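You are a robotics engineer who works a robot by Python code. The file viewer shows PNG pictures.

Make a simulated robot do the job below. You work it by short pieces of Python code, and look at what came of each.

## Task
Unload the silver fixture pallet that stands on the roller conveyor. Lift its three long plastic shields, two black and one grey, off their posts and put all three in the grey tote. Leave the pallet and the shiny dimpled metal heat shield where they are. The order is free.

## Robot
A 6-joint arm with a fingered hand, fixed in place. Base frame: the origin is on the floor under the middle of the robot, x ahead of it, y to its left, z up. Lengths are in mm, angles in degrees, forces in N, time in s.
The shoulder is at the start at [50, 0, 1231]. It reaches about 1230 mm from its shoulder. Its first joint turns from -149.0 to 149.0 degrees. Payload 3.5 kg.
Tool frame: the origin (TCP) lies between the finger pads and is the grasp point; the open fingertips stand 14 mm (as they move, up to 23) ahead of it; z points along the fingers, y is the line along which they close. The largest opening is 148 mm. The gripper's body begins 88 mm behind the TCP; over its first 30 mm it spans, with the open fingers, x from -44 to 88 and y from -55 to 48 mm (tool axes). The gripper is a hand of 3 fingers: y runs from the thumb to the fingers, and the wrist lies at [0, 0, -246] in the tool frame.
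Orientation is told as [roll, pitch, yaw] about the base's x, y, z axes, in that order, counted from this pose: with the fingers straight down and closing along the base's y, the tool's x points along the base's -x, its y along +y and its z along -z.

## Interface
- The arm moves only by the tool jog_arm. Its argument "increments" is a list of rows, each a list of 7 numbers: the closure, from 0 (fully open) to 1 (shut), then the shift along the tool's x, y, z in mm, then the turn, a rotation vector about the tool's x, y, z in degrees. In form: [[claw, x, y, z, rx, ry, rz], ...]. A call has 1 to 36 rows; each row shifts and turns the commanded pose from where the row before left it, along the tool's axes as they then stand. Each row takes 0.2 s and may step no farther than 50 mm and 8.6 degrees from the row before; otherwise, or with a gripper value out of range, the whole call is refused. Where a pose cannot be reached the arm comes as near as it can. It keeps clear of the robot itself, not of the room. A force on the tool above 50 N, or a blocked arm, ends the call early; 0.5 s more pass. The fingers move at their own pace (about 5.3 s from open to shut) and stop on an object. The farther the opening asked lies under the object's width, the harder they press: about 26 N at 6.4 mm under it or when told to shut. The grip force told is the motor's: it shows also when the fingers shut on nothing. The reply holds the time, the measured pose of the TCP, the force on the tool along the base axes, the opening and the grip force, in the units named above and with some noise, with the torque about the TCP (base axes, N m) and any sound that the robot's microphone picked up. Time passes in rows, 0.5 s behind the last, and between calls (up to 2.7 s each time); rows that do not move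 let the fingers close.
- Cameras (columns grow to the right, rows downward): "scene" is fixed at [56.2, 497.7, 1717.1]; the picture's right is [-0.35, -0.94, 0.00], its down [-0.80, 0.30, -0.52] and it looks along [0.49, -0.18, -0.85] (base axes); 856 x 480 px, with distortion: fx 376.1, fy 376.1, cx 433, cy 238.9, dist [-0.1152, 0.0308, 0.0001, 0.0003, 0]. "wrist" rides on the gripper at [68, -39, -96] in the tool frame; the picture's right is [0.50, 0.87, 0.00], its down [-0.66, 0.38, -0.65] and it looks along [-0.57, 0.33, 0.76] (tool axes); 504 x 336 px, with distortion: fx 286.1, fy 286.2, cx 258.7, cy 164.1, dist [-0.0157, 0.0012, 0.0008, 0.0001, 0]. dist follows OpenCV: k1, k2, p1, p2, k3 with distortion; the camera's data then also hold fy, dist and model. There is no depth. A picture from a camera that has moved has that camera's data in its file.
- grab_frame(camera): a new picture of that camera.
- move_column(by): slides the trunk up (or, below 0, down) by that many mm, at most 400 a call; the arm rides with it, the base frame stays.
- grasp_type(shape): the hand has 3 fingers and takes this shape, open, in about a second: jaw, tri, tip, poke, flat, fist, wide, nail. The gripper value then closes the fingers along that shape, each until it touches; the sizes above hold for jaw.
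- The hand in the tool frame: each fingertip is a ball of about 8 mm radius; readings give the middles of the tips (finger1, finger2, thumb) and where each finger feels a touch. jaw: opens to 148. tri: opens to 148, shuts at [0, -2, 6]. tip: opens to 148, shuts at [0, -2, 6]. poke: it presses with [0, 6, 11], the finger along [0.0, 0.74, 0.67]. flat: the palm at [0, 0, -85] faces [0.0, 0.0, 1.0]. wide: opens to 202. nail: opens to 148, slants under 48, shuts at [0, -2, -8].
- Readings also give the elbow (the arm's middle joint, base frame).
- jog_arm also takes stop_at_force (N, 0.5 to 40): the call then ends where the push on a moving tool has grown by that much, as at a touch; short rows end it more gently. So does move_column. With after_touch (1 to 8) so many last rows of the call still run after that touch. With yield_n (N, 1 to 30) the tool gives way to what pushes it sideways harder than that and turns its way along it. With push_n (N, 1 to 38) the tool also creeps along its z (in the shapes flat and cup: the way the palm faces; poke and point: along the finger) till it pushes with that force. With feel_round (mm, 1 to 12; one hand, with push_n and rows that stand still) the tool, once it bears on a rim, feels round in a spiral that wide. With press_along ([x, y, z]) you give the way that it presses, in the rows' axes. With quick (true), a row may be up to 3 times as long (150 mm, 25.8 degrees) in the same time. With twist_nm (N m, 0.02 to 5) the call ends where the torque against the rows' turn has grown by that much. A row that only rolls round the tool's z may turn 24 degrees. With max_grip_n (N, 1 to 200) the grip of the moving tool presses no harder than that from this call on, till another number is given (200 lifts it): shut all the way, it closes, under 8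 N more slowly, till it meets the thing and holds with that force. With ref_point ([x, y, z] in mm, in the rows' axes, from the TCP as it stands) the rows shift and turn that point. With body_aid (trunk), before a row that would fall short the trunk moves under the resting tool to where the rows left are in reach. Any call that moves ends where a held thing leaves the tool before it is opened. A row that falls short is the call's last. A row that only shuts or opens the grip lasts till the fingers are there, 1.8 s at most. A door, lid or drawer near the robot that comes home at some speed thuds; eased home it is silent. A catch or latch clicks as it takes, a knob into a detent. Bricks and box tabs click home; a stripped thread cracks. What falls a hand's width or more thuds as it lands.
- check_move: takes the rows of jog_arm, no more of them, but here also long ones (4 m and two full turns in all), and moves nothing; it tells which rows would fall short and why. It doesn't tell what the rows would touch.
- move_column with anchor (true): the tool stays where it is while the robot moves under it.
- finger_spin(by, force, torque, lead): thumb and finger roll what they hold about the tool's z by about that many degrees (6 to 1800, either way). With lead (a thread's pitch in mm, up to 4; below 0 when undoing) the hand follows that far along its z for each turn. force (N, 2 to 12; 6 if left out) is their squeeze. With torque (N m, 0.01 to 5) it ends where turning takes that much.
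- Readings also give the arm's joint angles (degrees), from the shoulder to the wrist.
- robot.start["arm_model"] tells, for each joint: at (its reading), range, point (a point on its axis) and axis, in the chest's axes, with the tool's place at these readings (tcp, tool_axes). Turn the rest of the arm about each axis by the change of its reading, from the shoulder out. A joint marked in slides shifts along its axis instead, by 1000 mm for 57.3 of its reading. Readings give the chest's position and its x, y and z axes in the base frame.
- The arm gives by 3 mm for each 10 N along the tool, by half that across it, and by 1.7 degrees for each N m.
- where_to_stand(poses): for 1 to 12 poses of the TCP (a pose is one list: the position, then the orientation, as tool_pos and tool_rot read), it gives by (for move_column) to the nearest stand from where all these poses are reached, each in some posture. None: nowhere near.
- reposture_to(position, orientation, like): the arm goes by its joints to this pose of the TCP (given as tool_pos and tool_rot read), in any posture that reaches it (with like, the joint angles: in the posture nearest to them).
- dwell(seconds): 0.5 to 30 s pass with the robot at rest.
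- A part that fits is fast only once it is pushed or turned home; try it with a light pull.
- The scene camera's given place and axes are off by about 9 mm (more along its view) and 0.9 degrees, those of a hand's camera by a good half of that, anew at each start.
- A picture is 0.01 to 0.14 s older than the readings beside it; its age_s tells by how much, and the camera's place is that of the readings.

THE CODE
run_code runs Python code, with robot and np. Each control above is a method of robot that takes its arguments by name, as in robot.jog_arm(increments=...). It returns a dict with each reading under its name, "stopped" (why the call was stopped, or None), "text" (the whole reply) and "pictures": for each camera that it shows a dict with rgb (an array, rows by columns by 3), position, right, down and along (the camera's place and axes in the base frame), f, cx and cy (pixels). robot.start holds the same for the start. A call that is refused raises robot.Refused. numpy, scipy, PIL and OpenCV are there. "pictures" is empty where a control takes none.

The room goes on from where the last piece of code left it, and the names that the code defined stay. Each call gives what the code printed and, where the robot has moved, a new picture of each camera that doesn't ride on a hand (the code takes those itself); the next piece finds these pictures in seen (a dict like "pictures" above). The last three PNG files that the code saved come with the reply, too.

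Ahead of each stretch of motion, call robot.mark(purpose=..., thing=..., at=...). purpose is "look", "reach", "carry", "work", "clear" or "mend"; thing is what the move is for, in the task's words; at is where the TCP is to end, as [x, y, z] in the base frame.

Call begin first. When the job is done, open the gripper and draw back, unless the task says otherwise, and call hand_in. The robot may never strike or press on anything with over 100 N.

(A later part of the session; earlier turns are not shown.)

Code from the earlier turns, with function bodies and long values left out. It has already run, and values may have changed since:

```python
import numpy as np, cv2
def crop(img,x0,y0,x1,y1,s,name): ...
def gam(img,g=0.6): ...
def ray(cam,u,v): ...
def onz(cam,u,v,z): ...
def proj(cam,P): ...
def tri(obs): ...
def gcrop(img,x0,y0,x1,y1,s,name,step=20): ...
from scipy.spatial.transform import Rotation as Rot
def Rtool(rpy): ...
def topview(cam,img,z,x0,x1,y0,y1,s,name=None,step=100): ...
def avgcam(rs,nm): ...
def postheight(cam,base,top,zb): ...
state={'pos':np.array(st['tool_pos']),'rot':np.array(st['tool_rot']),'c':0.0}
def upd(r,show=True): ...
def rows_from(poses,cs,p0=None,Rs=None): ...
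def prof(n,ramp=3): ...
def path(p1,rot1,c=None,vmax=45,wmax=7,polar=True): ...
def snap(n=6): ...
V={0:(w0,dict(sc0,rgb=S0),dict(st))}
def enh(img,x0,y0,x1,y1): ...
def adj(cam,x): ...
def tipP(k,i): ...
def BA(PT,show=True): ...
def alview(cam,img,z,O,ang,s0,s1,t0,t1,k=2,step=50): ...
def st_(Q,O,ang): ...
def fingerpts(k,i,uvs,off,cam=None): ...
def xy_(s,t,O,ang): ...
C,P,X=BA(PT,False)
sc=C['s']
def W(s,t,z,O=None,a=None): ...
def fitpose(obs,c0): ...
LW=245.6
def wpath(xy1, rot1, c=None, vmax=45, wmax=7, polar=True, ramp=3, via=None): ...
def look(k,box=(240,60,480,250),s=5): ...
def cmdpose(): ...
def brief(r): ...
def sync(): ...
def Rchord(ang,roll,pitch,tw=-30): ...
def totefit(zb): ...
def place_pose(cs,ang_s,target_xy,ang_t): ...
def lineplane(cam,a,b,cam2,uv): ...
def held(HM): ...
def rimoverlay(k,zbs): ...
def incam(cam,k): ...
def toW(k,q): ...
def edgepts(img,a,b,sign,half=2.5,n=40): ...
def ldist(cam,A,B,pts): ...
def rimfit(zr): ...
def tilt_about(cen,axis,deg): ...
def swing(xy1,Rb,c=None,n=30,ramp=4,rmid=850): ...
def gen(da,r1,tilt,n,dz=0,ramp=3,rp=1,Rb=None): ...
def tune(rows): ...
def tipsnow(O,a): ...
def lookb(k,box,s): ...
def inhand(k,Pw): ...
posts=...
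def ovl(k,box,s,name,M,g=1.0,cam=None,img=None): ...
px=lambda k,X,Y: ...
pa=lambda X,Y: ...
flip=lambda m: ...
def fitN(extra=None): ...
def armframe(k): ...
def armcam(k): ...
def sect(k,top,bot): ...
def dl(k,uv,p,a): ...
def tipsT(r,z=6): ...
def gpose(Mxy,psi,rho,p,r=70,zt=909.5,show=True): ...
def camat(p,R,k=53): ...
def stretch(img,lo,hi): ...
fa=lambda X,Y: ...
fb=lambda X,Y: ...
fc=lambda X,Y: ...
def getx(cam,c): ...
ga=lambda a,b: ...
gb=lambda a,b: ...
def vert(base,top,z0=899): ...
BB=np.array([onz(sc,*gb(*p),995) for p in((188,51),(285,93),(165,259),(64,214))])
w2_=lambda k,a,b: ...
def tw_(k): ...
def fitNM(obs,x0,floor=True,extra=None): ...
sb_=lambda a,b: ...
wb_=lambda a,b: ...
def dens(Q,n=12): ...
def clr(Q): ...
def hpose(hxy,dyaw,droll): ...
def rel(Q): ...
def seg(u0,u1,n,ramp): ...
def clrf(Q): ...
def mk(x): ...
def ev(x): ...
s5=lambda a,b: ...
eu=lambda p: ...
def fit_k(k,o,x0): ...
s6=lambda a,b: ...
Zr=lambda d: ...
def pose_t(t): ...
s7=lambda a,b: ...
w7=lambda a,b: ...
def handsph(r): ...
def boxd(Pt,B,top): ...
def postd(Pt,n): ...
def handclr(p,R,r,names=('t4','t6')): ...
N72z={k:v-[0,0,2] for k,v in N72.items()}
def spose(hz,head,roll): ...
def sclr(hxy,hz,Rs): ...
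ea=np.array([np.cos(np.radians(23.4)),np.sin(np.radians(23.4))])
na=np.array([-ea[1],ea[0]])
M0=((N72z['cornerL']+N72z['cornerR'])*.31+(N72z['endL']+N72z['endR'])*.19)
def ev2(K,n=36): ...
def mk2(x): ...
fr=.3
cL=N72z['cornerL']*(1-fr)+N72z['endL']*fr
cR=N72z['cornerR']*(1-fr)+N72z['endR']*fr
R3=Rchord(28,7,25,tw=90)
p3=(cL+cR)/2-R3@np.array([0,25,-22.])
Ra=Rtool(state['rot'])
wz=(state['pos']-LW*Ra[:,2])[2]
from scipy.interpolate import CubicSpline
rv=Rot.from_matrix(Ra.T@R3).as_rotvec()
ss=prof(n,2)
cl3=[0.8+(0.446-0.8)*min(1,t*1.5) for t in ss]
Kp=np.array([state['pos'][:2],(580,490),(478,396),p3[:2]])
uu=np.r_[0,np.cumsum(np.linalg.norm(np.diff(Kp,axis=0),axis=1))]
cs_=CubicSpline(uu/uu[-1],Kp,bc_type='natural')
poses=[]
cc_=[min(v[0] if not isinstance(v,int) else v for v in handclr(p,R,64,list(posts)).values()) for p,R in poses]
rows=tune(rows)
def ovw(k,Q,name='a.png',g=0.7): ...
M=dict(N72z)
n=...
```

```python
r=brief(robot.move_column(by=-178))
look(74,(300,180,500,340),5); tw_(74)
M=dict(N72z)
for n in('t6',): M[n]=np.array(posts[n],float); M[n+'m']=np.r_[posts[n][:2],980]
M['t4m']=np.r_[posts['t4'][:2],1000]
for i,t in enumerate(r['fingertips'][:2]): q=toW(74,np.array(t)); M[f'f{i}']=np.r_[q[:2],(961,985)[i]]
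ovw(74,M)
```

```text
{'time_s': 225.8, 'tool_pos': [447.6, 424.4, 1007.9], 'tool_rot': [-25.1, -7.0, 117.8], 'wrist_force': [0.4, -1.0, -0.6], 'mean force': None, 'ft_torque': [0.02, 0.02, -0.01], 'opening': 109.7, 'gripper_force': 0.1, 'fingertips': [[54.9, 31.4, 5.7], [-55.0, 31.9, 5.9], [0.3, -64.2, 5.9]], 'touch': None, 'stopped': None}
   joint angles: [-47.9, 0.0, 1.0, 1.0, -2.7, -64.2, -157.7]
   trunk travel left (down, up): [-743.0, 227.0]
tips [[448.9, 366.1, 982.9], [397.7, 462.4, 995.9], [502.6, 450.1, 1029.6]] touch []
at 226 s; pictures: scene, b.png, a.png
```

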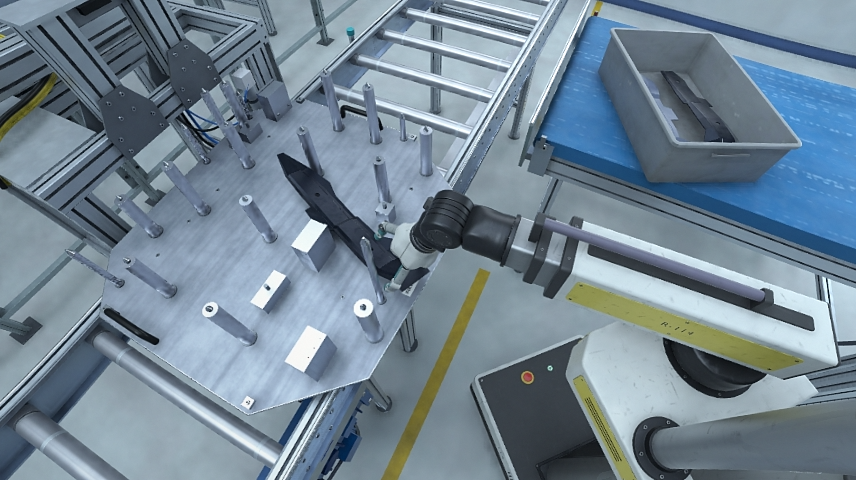

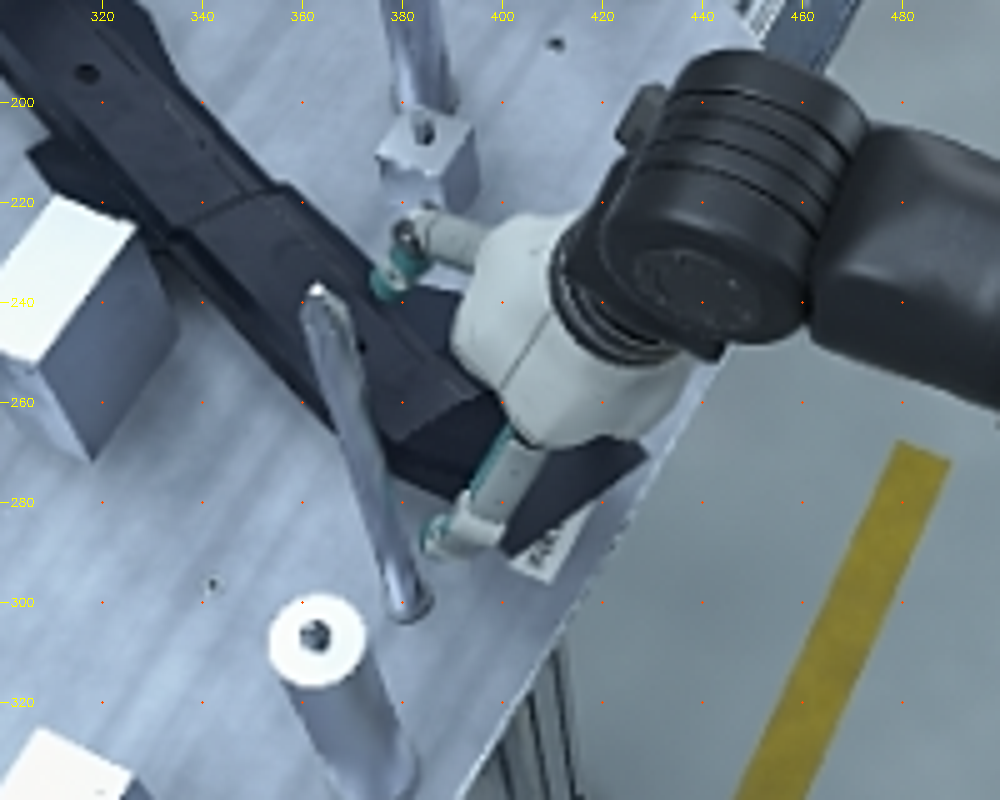

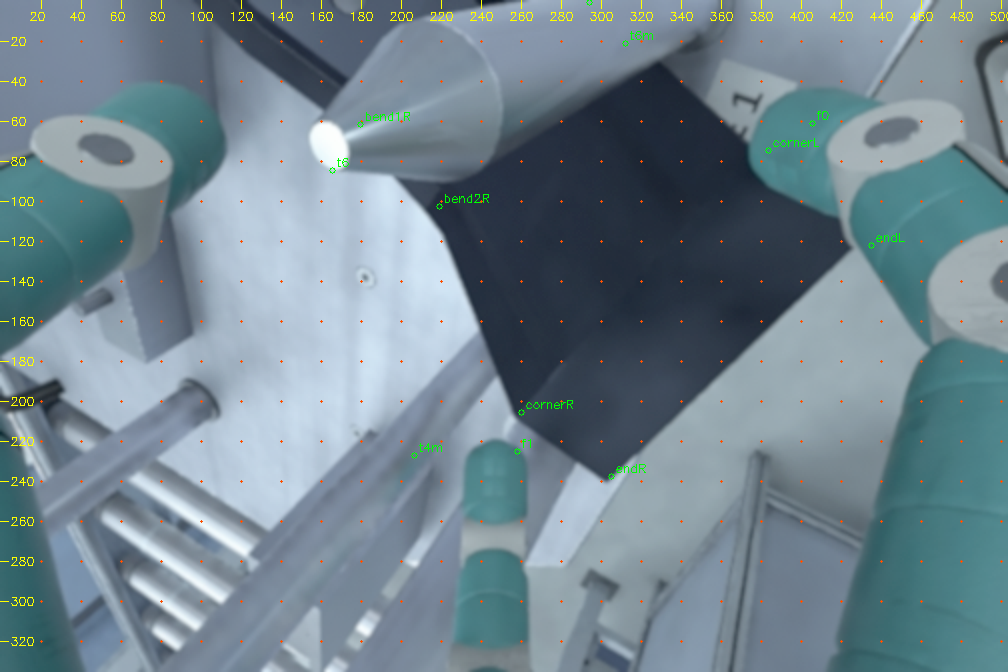

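```python
r=brief(robot.move_column(by=-43,stop_at_force=2.5))
look(75,(300,180,500,340),5); tw_(75); ovw(75,N72z)
```

```text
{'time_s': 229.1, 'tool_pos': [447.3, 426.0, 963.2], 'tool_rot': [-25.1, -7.0, 117.8], 'wrist_force': [-0.4, 0.3, -0.6], 'mean force': None, 'ft_torque': [-0.02, 0.03, -0.01], 'opening': 109.7, 'gripper_force': 0.1, 'fingertips': [[54.9, 31.4, 5.7], [-55.0, 31.9, 5.9], [0.3, -64.2, 5.9]], 'touch': None, 'stopped': None}
   joint angles: [-48.0, 0.0, 0.9, 1.0, -2.7, -64.1, -157.7]
   trunk travel left (down, up): [-700.0, 270.0]
tips [[448.6, 367.7, 938.2], [397.4, 464.0, 951.2], [502.3, 451.7, 984.9]] touch []
at 229 s; pictures: scene, b.png, a.png
```

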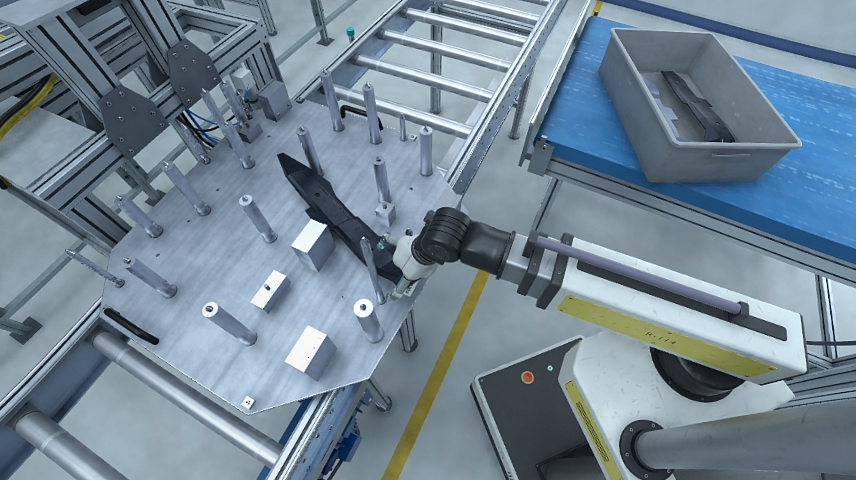

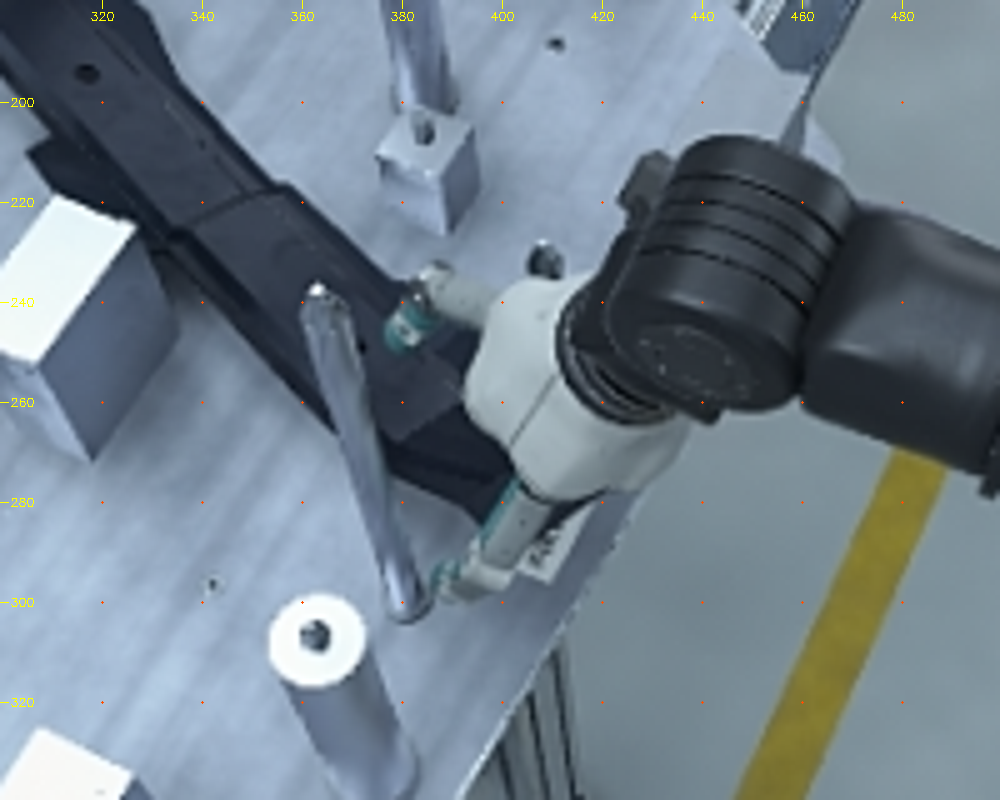

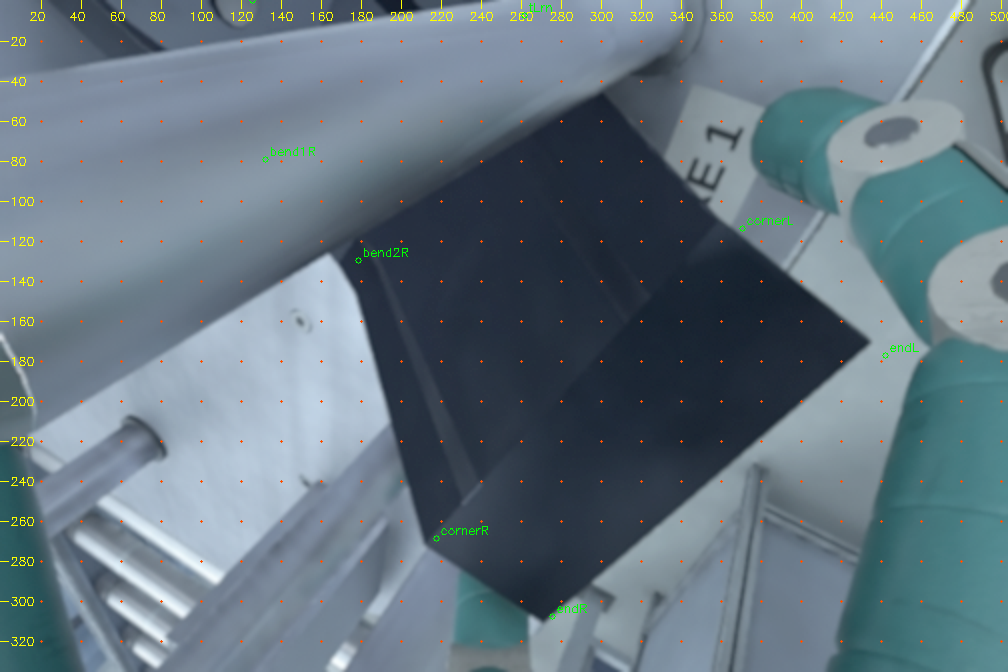

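```python
state['c']=0.87
r=brief(robot.jog_arm(increments=[[0.87,0,0,0,0,0,0]],max_grip_n=13))
look(76,(300,180,500,340),5); tw_(76); ovw(76,N72z); ovl(76,(260,135,480,315),5,'b.png',N72z,0.6)
```

```text
{'time_s': 232.2, 'tool_pos': [447.4, 425.8, 963.2], 'tool_rot': [-25.0, -7.0, 117.5], 'wrist_force': [0.1, -0.3, -0.3], 'mean force': [-0.04, -0.14, -0.09], 'ft_torque': [-0.08, 0.03, -0.12], 'opening': 47.9, 'gripper_force': 12.8, 'fingertips': [[32.4, 14.2, 3.8], [-28.1, 12.3, 2.8], [0.6, -18.5, 0.5]], 'touch': [[42.0, 23.0, -17.2], [-43.8, 26.3, -39.4], None], 'stopped': None}
   joint angles: [-48.0, 0.0, 0.9, 1.0, -2.9, -64.2, -157.3]
   trunk travel left (down, up): [-700.0, 270.0]
tips [[451.7, 393.1, 949.9], [425.2, 446.8, 958.9], [463.1, 432.3, 970.4]] touch [[442.0, 375.2, 963.9], [392.8, 443.0, 992.9], None]
at 232 s; pictures: scene, a.png, b.png
```

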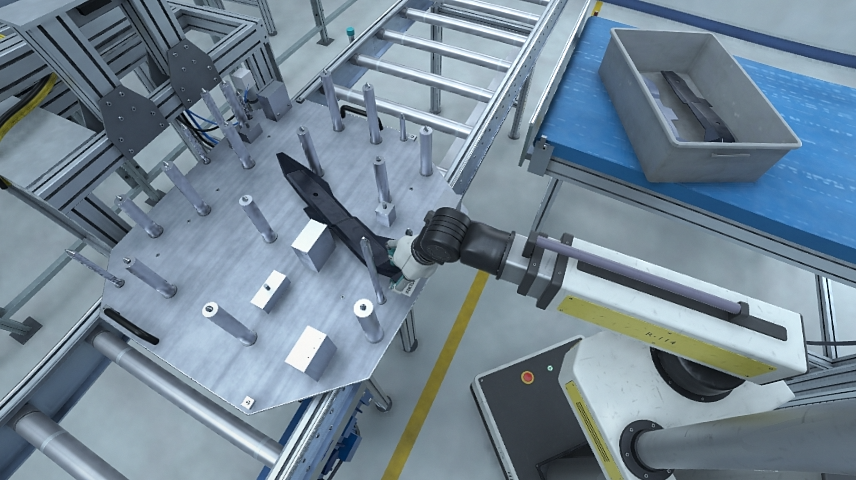

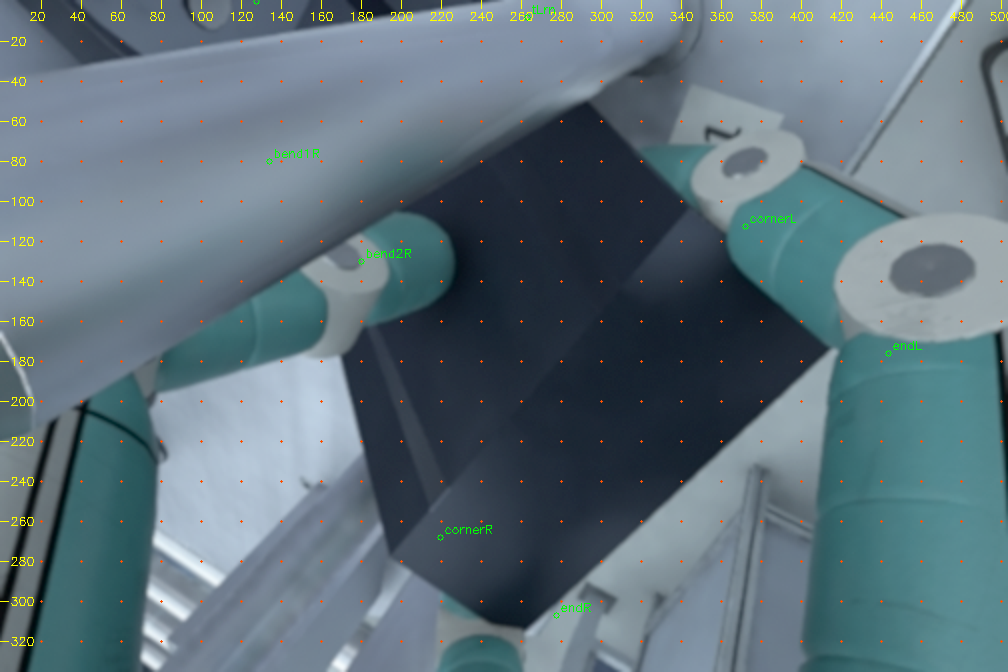

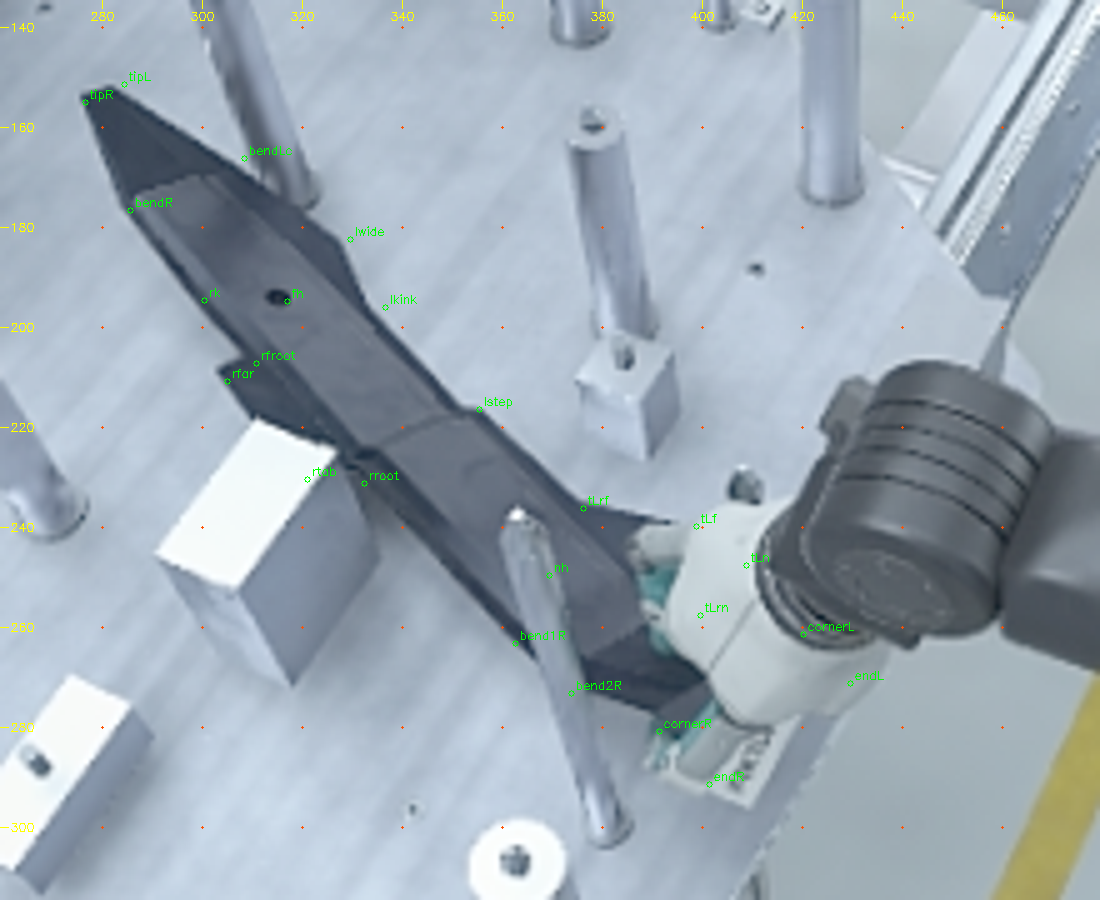

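```python
sync(); pL=toW(76,np.array(V[76][2]['touch'][0]))
p4,R4=tilt_about(pL,[0,0,1],-9); print(handclr(p4,R4,28),handclr(state['pos'],Rtool(state['rot']),28))
rows=wpath(p4[:2],R4,vmax=6,wmax=3,ramp=0,polar=False)
r=brief(robot.jog_arm(increments=rows,stop_at_force=7))
look(77,(300,180,500,340),5); tw_(77); ovw(77,N72z); ovl(77,(260,135,480,315),5,'b.png',N72z,0.6)
```

```text
{'t4': (13, 'f2'), 't6': (7, 'body')} {'t4': (20, 'f2'), 't6': (10, 'body')}
{'time_s': 233.4, 'tool_pos': [453.9, 423.1, 963.9], 'tool_rot': [-24.9, -6.9, 109.3], 'wrist_force': [-1.2, 0.3, 1.0], 'mean force': None, 'ft_torque': [-0.01, -0.1, 0.17], 'opening': 47.1, 'gripper_force': 12.8, 'fingertips': [[30.5, 9.8, 2.5], [-28.9, 14.2, 3.1], [0.3, -16.4, 1.2]], 'touch': [[39.0, 21.8, -18.7], [-44.6, 27.9, -44.8], None], 'stopped': None}
   joint angles: [-49.0, 0.0, 1.1, 1.2, -7.2, -65.2, -147.1]
   trunk travel left (down, up): [-700.0, 270.0]
tips [[456.3, 392.7, 953.9], [433.1, 447.3, 958.6], [468.7, 427.2, 969.6]] touch [[440.9, 376.5, 966.9], [398.7, 447.0, 997.9], None]
at 235 s; pictures: scene, a.png, b.png
```

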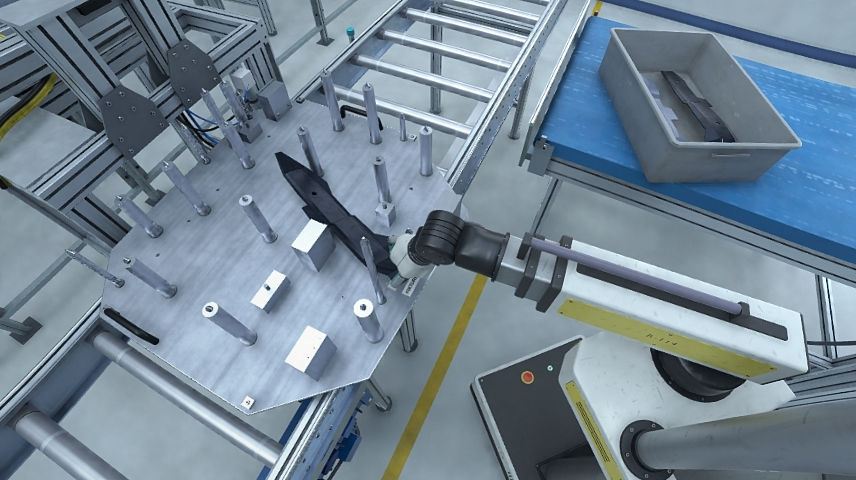

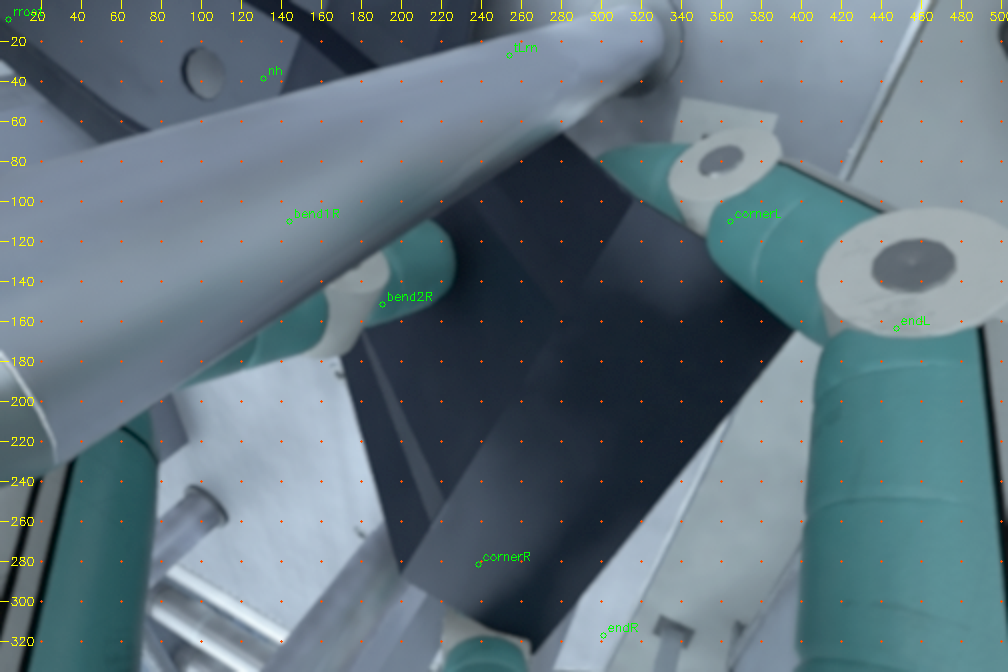

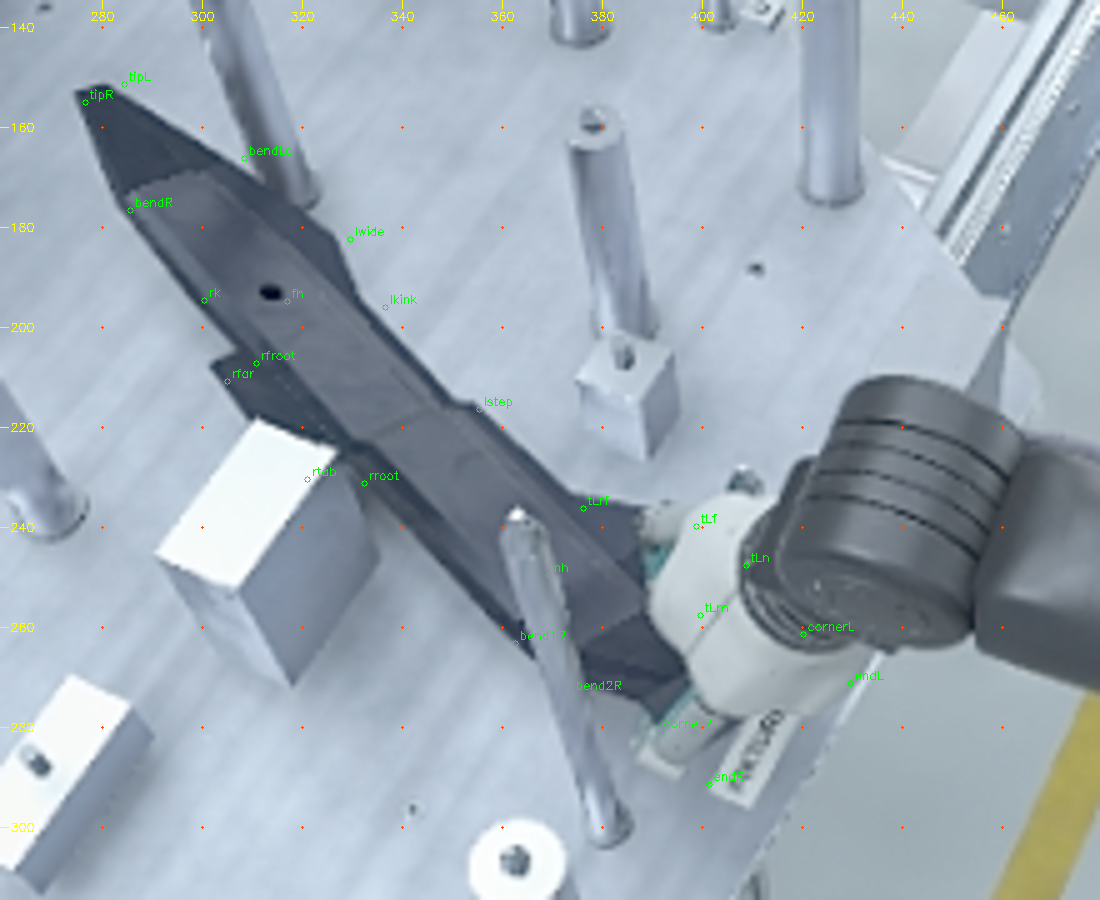

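```python
s8=lambda a,b:(260+a/5-.5,135+b/5-.5)
o=[('nh',C[77],wb_(204,72),2),('cornerR',C[77],wb_(401,576),2),('endR',C[77],wb_(534,655),2),('cornerL',C[77],wb_(634,197),2),('tipR',sc,s8(73,92),1),('bendR',sc,s8(118,200),1),('fh',sc,s8(271,292),1),('lwide',sc,s8(335,234),1),('rfar',sc,s8(208,364),1),('rfroot',sc,s8(238,347),1),('tLrf',sc,s8(565,495),1.5)]
N77=fitNM(o,[435,418,980,22,4,26],floor=True)
fe=lambda p:np.array([(p[:2]-M0[:2])@ea,(p[:2]-M0[:2])@na,p[2]])
for k in('endR','cornerR','bend2R','endL','cornerL','tLrn','tLn','rtab','lwide','bendLc','lstep','tLrf'): print(k,fe(N77[k]).round(1))
r=V[77][2]; print('touch',[fe(toW(77,np.array(t))).round(1) for t in r['touch'][:2]]); print('tips',[fe(toW(77,np.array(t))).round(1) for t in r['fingertips']])
nr_=np.cross(N77['bend2R']-N77['cornerR'],N77['cornerR']-N77['cornerL']); nr_/=np.linalg.norm(nr_); print(nr_,[round((toW(77,np.array(t))-N77['cornerR'])@nr_,1) for t in r['fingertips']])
for n in('t4','t6','g2'): print(n,fe(np.array(posts[n],float)).round())
print([fe(b).round() for b in BB])
```

```text
[441.2 419.  984.5  17.2   6.1  25.7] [ 1.4 -0.3 -1.1 -0.4 -1.2 -0.   2.9  0.2  0.1  0.1 -0.6  0.1 -0.3 -0.2
 -0.2  0.2  0.1  0.1 -0.1  0.7 -0.3 -0.2  1.3]
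yaw,pitch,roll [26.2  2.  17.9]
endR [ -7.7  41.3 995.9]
cornerR [ 23.8  41.9 998.9]
bend2R [ 85.8  49.3 947. ]
endL [ -5.  -40.8 968.2]
cornerL [ 26.  -41.4 970.2]
tLrn [ 84.8 -25.5 924.5]
tLn [ 93.4 -61.6 916.7]
rtab [257.7  74.4 956.4]
lwide [401.5 -38.5 907. ]
bendLc [469.1 -21.1 933.3]
lstep [262.4 -23.5 906.5]
tLrf [175.5 -24.6 912.8]
touch [array([  7.8, -38.5, 966.9]), array([ -2.9,  42.9, 997.9])]
tips [array([ 28.3, -29.8, 953.9]), array([ 28.8,  29.5, 958.6]), array([ 53.5,  -3.1, 969.6])]
[0.68 0.04 0.73] [np.float64(-13.2), np.float64(-23.3), np.float64(8.2)]
t4 [  24.   72. 1177.]
t6 [  48.  -44. 1060.]
g2 [ 451.  -40. 1081.]
[array([258.,  79., 995.]), array([216.,  63., 995.]), array([186., 137., 995.]), array([228., 155., 995.])]
at 235 s; pictures: none, as the robot has not moved
```

```python
robot.mark(purpose='mend',thing='narrow black plastic shield',at=[546.,585.,1060.])
r=brief(robot.move_column(by=42,stop_at_force=5))
look(78,(300,180,500,340),5); tw_(78); ovw(78,{}); ovl(78,(260,135,480,315),5,'b.png',N77,0.6)
print('touch',[None if t is None else fe(toW(78,np.array(t))).round(1) for t in r['touch']])
```

```text
{'time_s': 235.8, 'tool_pos': [454.0, 423.3, 964.1], 'tool_rot': [-25.1, -6.8, 109.6], 'wrist_force': [-1.5, -0.4, 0.3], 'mean force': None, 'ft_torque': [-0.02, -0.1, 0.13], 'opening': 47.1, 'gripper_force': 12.8, 'fingertips': [[30.5, 9.8, 2.5], [-28.9, 14.2, 3.1], [0.3, -16.4, 1.2]], 'touch': [[40.3, 20.8, -19.3], [-43.5, 27.6, -44.6], None], 'stopped': 'the held thing left the tool; the commanded pose is now the measured one'}
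   joint angles: [-49.1, 0.0, 1.1, 1.2, -7.3, -65.0, -147.2]
   trunk travel left (down, up): [-700.0, 270.0]
   stopped: the held thing left the tool; the commanded pose is now the measured one
tips [[456.5, 392.9, 954.1], [433.1, 447.4, 958.8], [468.8, 427.5, 969.9]] touch [[442.3, 375.6, 967.9], [399.3, 446.1, 997.7], None]
touch [array([  8.7, -40. , 967.9]), array([ -2.8,  41.8, 997.7]), None]
at 237 s; pictures: scene, a.png, b.png
```

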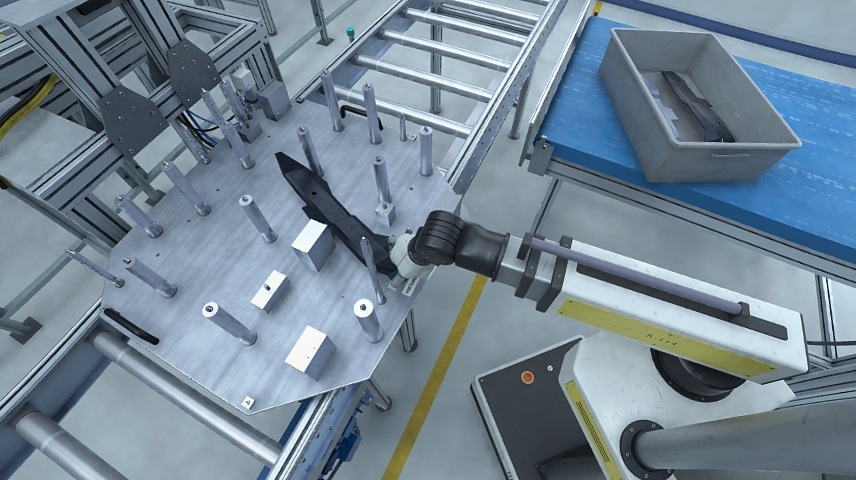

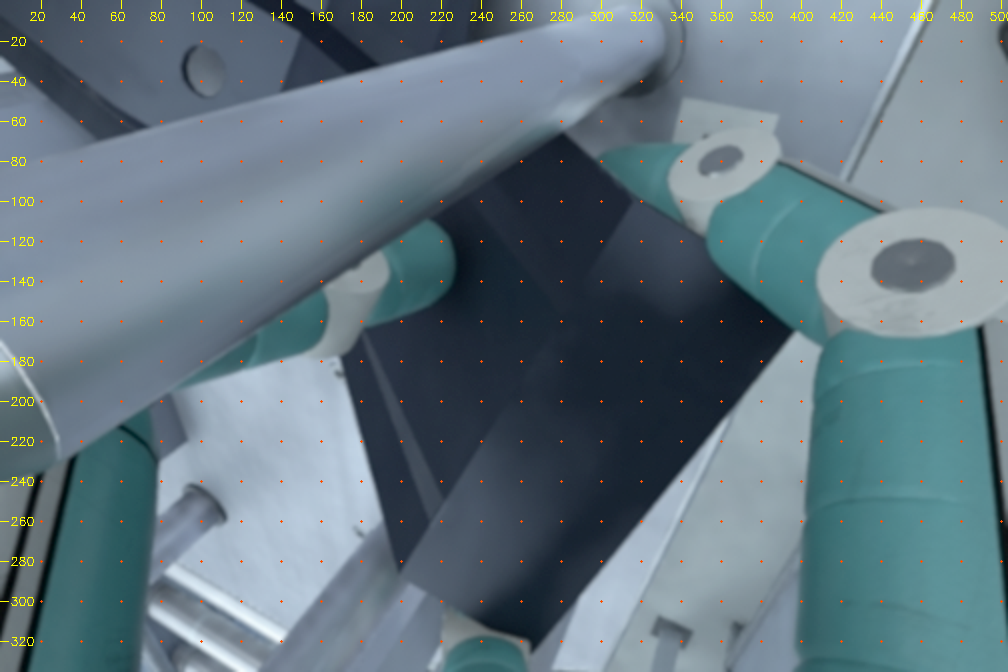

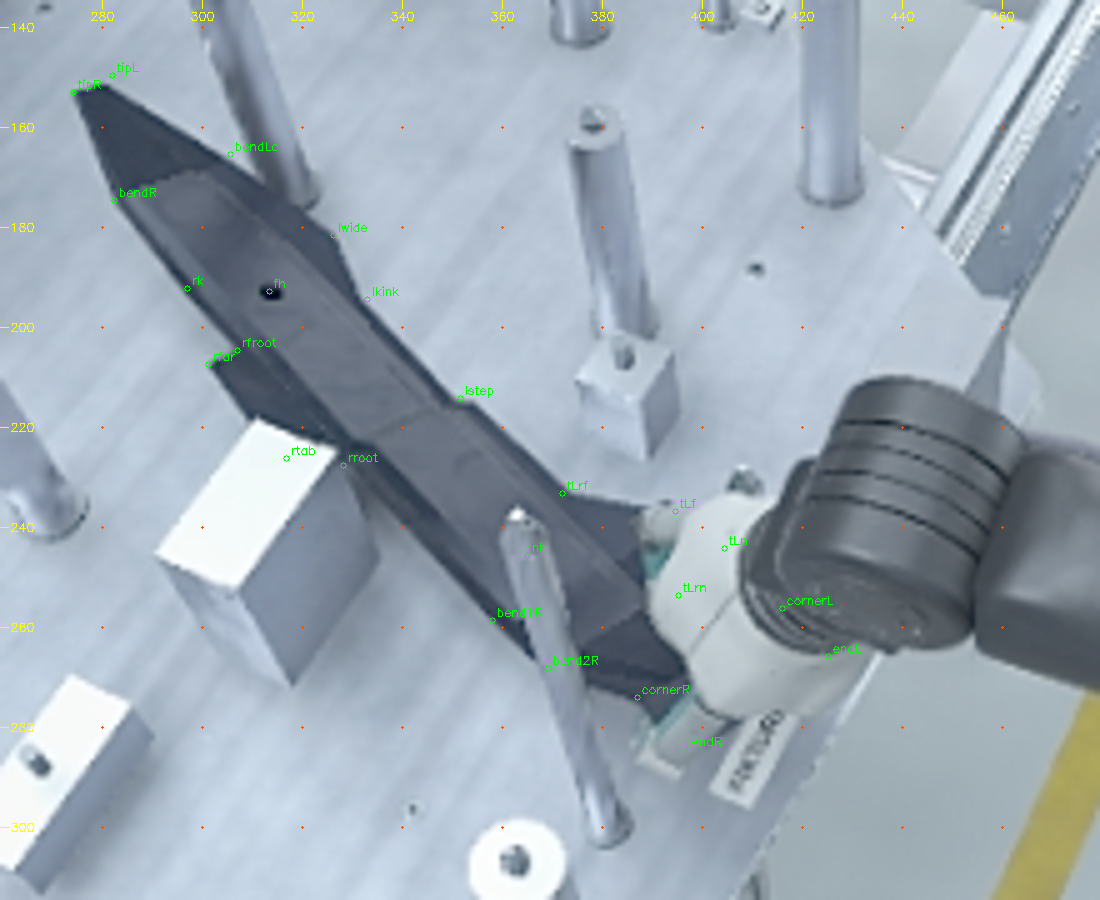

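```python
state['c']=0.96
r=brief(robot.jog_arm(increments=[[0.96,0,0,0,0,0,0]],max_grip_n=18))
t=r.get('touch')
if t and t[0] and t[1]:
    r=brief(robot.move_column(by=38,stop_at_force=5))
look(79,(300,180,500,340),5); tw_(79); ovw(79,{}); ovl(79,(260,135,480,315),5,'b.png',N77,0.6)
print('touch',[None if t is None else fe(toW(79,np.array(t))).round(1) for t in (r.get('touch') or [])])
```

```text
{'time_s': 240.7, 'tool_pos': [454.0, 423.3, 964.3], 'tool_rot': [-25.2, -6.9, 109.3], 'wrist_force': [-2.3, 1.3, 0.6], 'mean force': [-0.98, 0.42, 0.21], 'ft_torque': [-0.01, -0.09, 0.07], 'opening': 45.8, 'gripper_force': 18.2, 'fingertips': [[30.1, 8.9, 1.8], [-26.3, 11.6, 2.1], [0.0, -14.8, 0.9]], 'touch': [[40.4, 20.2, -18.3], [-44.0, 28.3, -44.9], [-1.3, -10.1, 3.9]], 'stopped': None}
   joint angles: [-49.1, 0.0, 1.1, 1.2, -7.4, -65.0, -147.0]
   trunk travel left (down, up): [-700.0, 270.0]
{'time_s': 243.6, 'tool_pos': [454.2, 423.0, 998.8], 'tool_rot': [-24.9, -6.9, 109.0], 'wrist_force': [-0.6, 0.9, -1.8], 'mean force': None, 'ft_torque': [-0.07, 0.02, -0.12], 'opening': 44.6, 'gripper_force': 18.2, 'fingertips': [[31.0, 9.0, 2.6], [-25.8, 10.4, 0.7], [0.4, -12.8, 0.9]], 'touch': [[41.0, 19.8, -17.7], [-43.0, 27.2, -45.2], None], 'stopped': 'the held thing left the tool; the commanded pose is now the measured one'}
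   joint angles: [-49.1, 0.0, 1.2, 1.2, -7.5, -65.3, -146.8]
   trunk travel left (down, up): [-735.0, 235.0]
   stopped: the held thing left the tool; the commanded pose is now the measured one
tips [[457.3, 392.3, 989.0], [437.0, 444.8, 996.9], [465.8, 426.0, 1003.3]] touch [[443.7, 375.4, 1001.5], [400.1, 445.8, 1033.3], None]
touch [array([   9.9,  -40.7, 1001.5]), array([  -2.1,   41.2, 1033.3]), None]
at 245 s; pictures: scene, a.png, b.png
```

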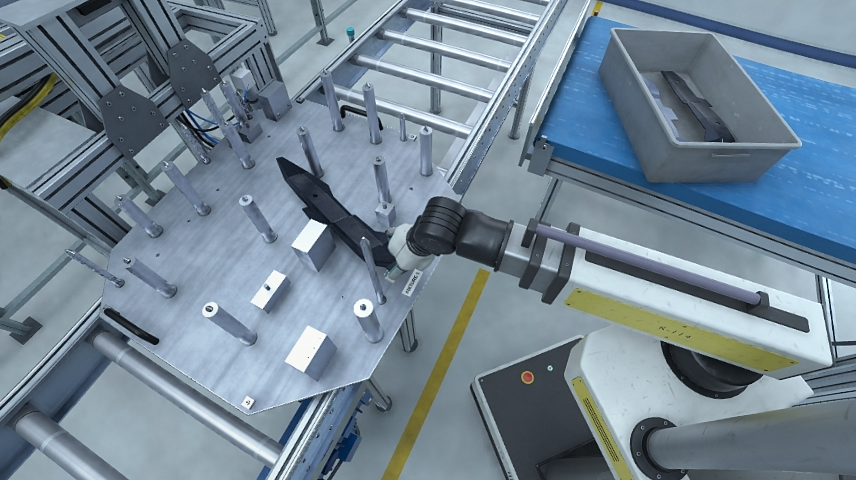

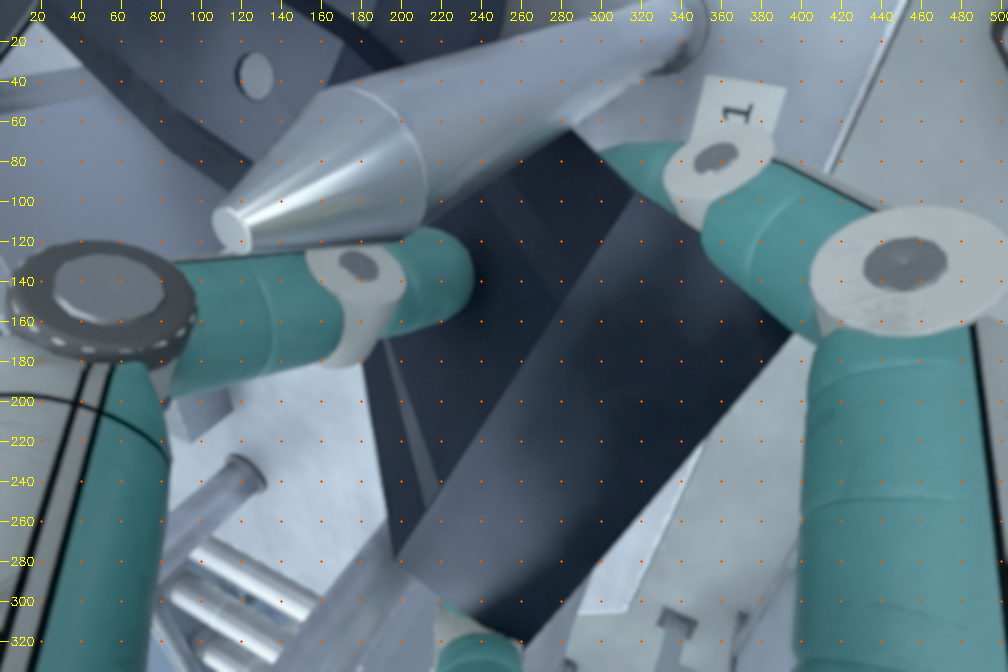

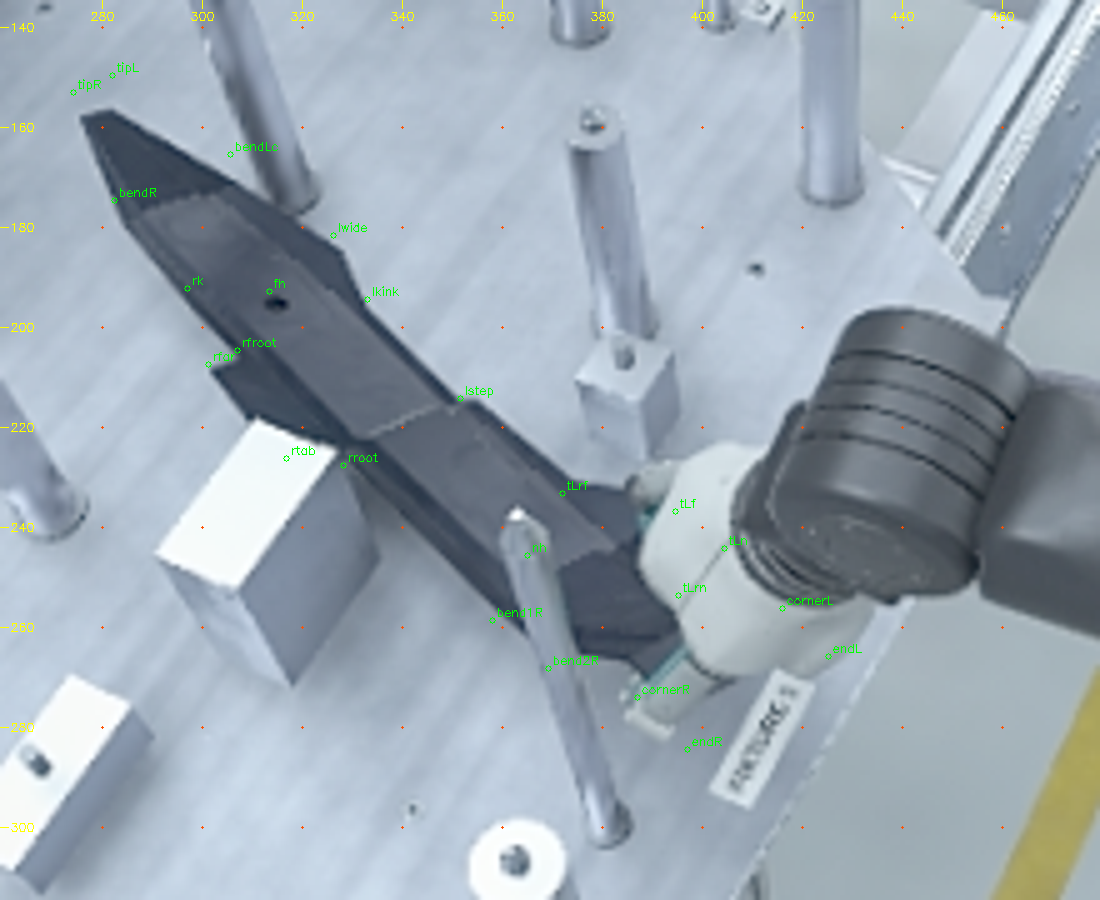

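```python
sync(); Rn=Rtool(state['rot']); wz=(state['pos']-LW*Rn[:,2])[2]; hT=np.array(V[79][2]['touch'][:2]).mean(0); Hn=state['pos']+Rn@hT; print(fe(Hn),wz)
def hp(hxy,yw,ro,pit,wz):
    R=Rchord(yw,ro,pit,tw=90); p=np.r_[hxy,0]-R@hT; p[2]=wz+LW*R[2,2]; return p,R
for pit in(25,15,10,5,0):
    for ro in(7,3,0):
        p,R=hp(Hn[:2],19,ro,pit,wz); print(pit,ro,handclr(p,R,24),[fe(p+R@np.array(t)).round().tolist() for t in V[79][2]['touch'][:2]])
```

```text
[   3.78    0.23 1017.97] 1220.4366558131876
25 7 {'t4': (15, 'f2'), 't6': (13, 'f1')} [[10.0, -41.0, 1002.0], [-2.0, 41.0, 1034.0]]
25 3 {'t4': (15, 'f2'), 't6': (11, 'f1')} [[10.0, -42.0, 1004.0], [-2.0, 42.0, 1030.0]]
25 0 {'t4': (15, 'f2'), 't6': (10, 'f1')} [[10.0, -42.0, 1006.0], [-2.0, 43.0, 1027.0]]
15 7 {'t4': (15, 'f2'), 't6': (10, 'body')} [[8.0, -40.0, 992.0], [-0.0, 41.0, 1027.0]]
15 3 {'t4': (14, 'f2'), 't6': (11, 'body')} [[8.0, -41.0, 993.0], [-0.0, 42.0, 1022.0]]
15 0 {'t4': (13, 'f2'), 't6': (13, 'body')} [[8.0, -42.0, 995.0], [-0.0, 43.0, 1020.0]]
10 7 {'t4': (14, 'f2'), 't6': (4, 'body')} [[7.0, -40.0, 989.0], [1.0, 41.0, 1025.0]]
10 3 {'t4': (13, 'f2'), 't6': (5, 'body')} [[7.0, -41.0, 991.0], [1.0, 42.0, 1021.0]]
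10 0 {'t4': (13, 'f2'), 't6': (7, 'body')} [[7.0, -42.0, 993.0], [1.0, 43.0, 1018.0]]
5 7 {'t4': (14, 'f2'), 't6': (-2, 'body')} [[6.0, -40.0, 988.0], [2.0, 41.0, 1025.0]]
5 3 {'t4': (13, 'f2'), 't6': (0, 'body')} [[5.0, -41.0, 990.0], [2.0, 42.0, 1021.0]]
5 0 {'t4': (12, 'f2'), 't6': (1, 'body')} [[5.0, -42.0, 992.0], [2.0, 42.0, 1018.0]]
0 7 {'t4': (13, 'f2'), 't6': (-4, 'body')} [[4.0, -40.0, 989.0], [3.0, 40.0, 1027.0]]
0 3 {'t4': (12, 'f2'), 't6': (-3, 'body')} [[4.0, -41.0, 991.0], [3.0, 42.0, 1023.0]]
0 0 {'t4': (11, 'f2'), 't6': (-1, 'body')} [[4.0, -42.0, 993.0], [3.0, 42.0, 1020.0]]
at 247 s; pictures: scene
```

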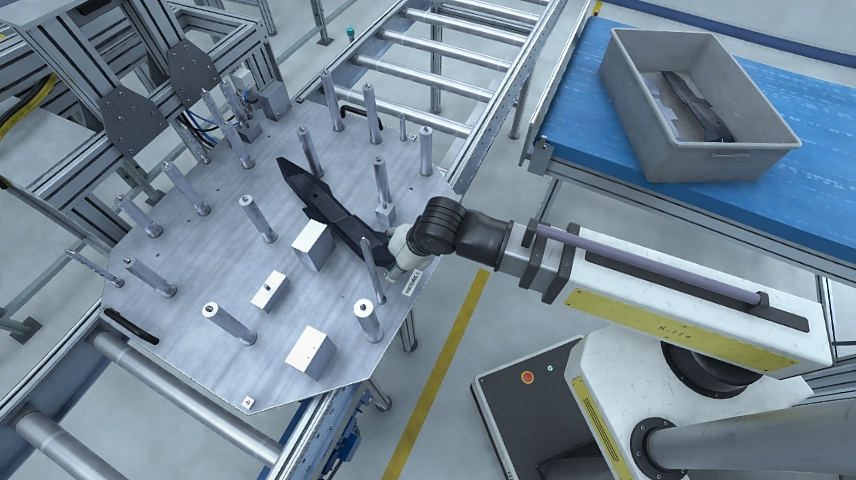

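```python
p5,R5=hp(Hn[:2],19,4,11,wz)
rows=wpath(p5[:2],R5,vmax=10,wmax=4,ramp=1,polar=False)
r=brief(robot.jog_arm(increments=rows,stop_at_force=8,max_grip_n=15))
look(80,(300,180,500,340),5); tw_(80); ovw(80,{}); ovl(80,(260,135,480,315),5,'b.png',N77,0.6)
print('touch',[None if t is None else fe(toW(80,np.array(t))).round(1) for t in (r.get('touch') or [])])
```

```text
{'time_s': 250.9, 'tool_pos': [449.3, 419.9, 980.5], 'tool_rot': [-12.2, -3.9, 109.2], 'wrist_force': [0.3, 0.3, 1.3], 'mean force': None, 'ft_torque': [0.23, -0.76, -0.02], 'opening': 49.4, 'gripper_force': 15.2, 'fingertips': [[31.0, 11.3, 2.8], [-27.5, 11.3, 1.5], [-0.1, -19.1, -0.5]], 'touch': [[40.1, 21.3, -14.8], [-45.1, 25.7, -41.4], [-3.2, -16.6, 6.9]], 'stopped': None}
   joint angles: [-47.4, 0.0, 2.5, 2.5, -2.4, -77.5, -151.0]
   trunk travel left (down, up): [-735.0, 235.0]
tips [[449.5, 387.6, 973.3], [430.1, 442.5, 978.5], [466.9, 425.8, 985.0]] touch [[440.1, 373.6, 987.7], [403.3, 449.0, 1018.5], [464.9, 428.9, 977.5]]
touch [array([  5.8, -40.9, 987.7]), array([   2. ,   42.9, 1018.5]), array([ 50.6,   0. , 977.5])]
at 251 s; pictures: scene, a.png, b.png
```

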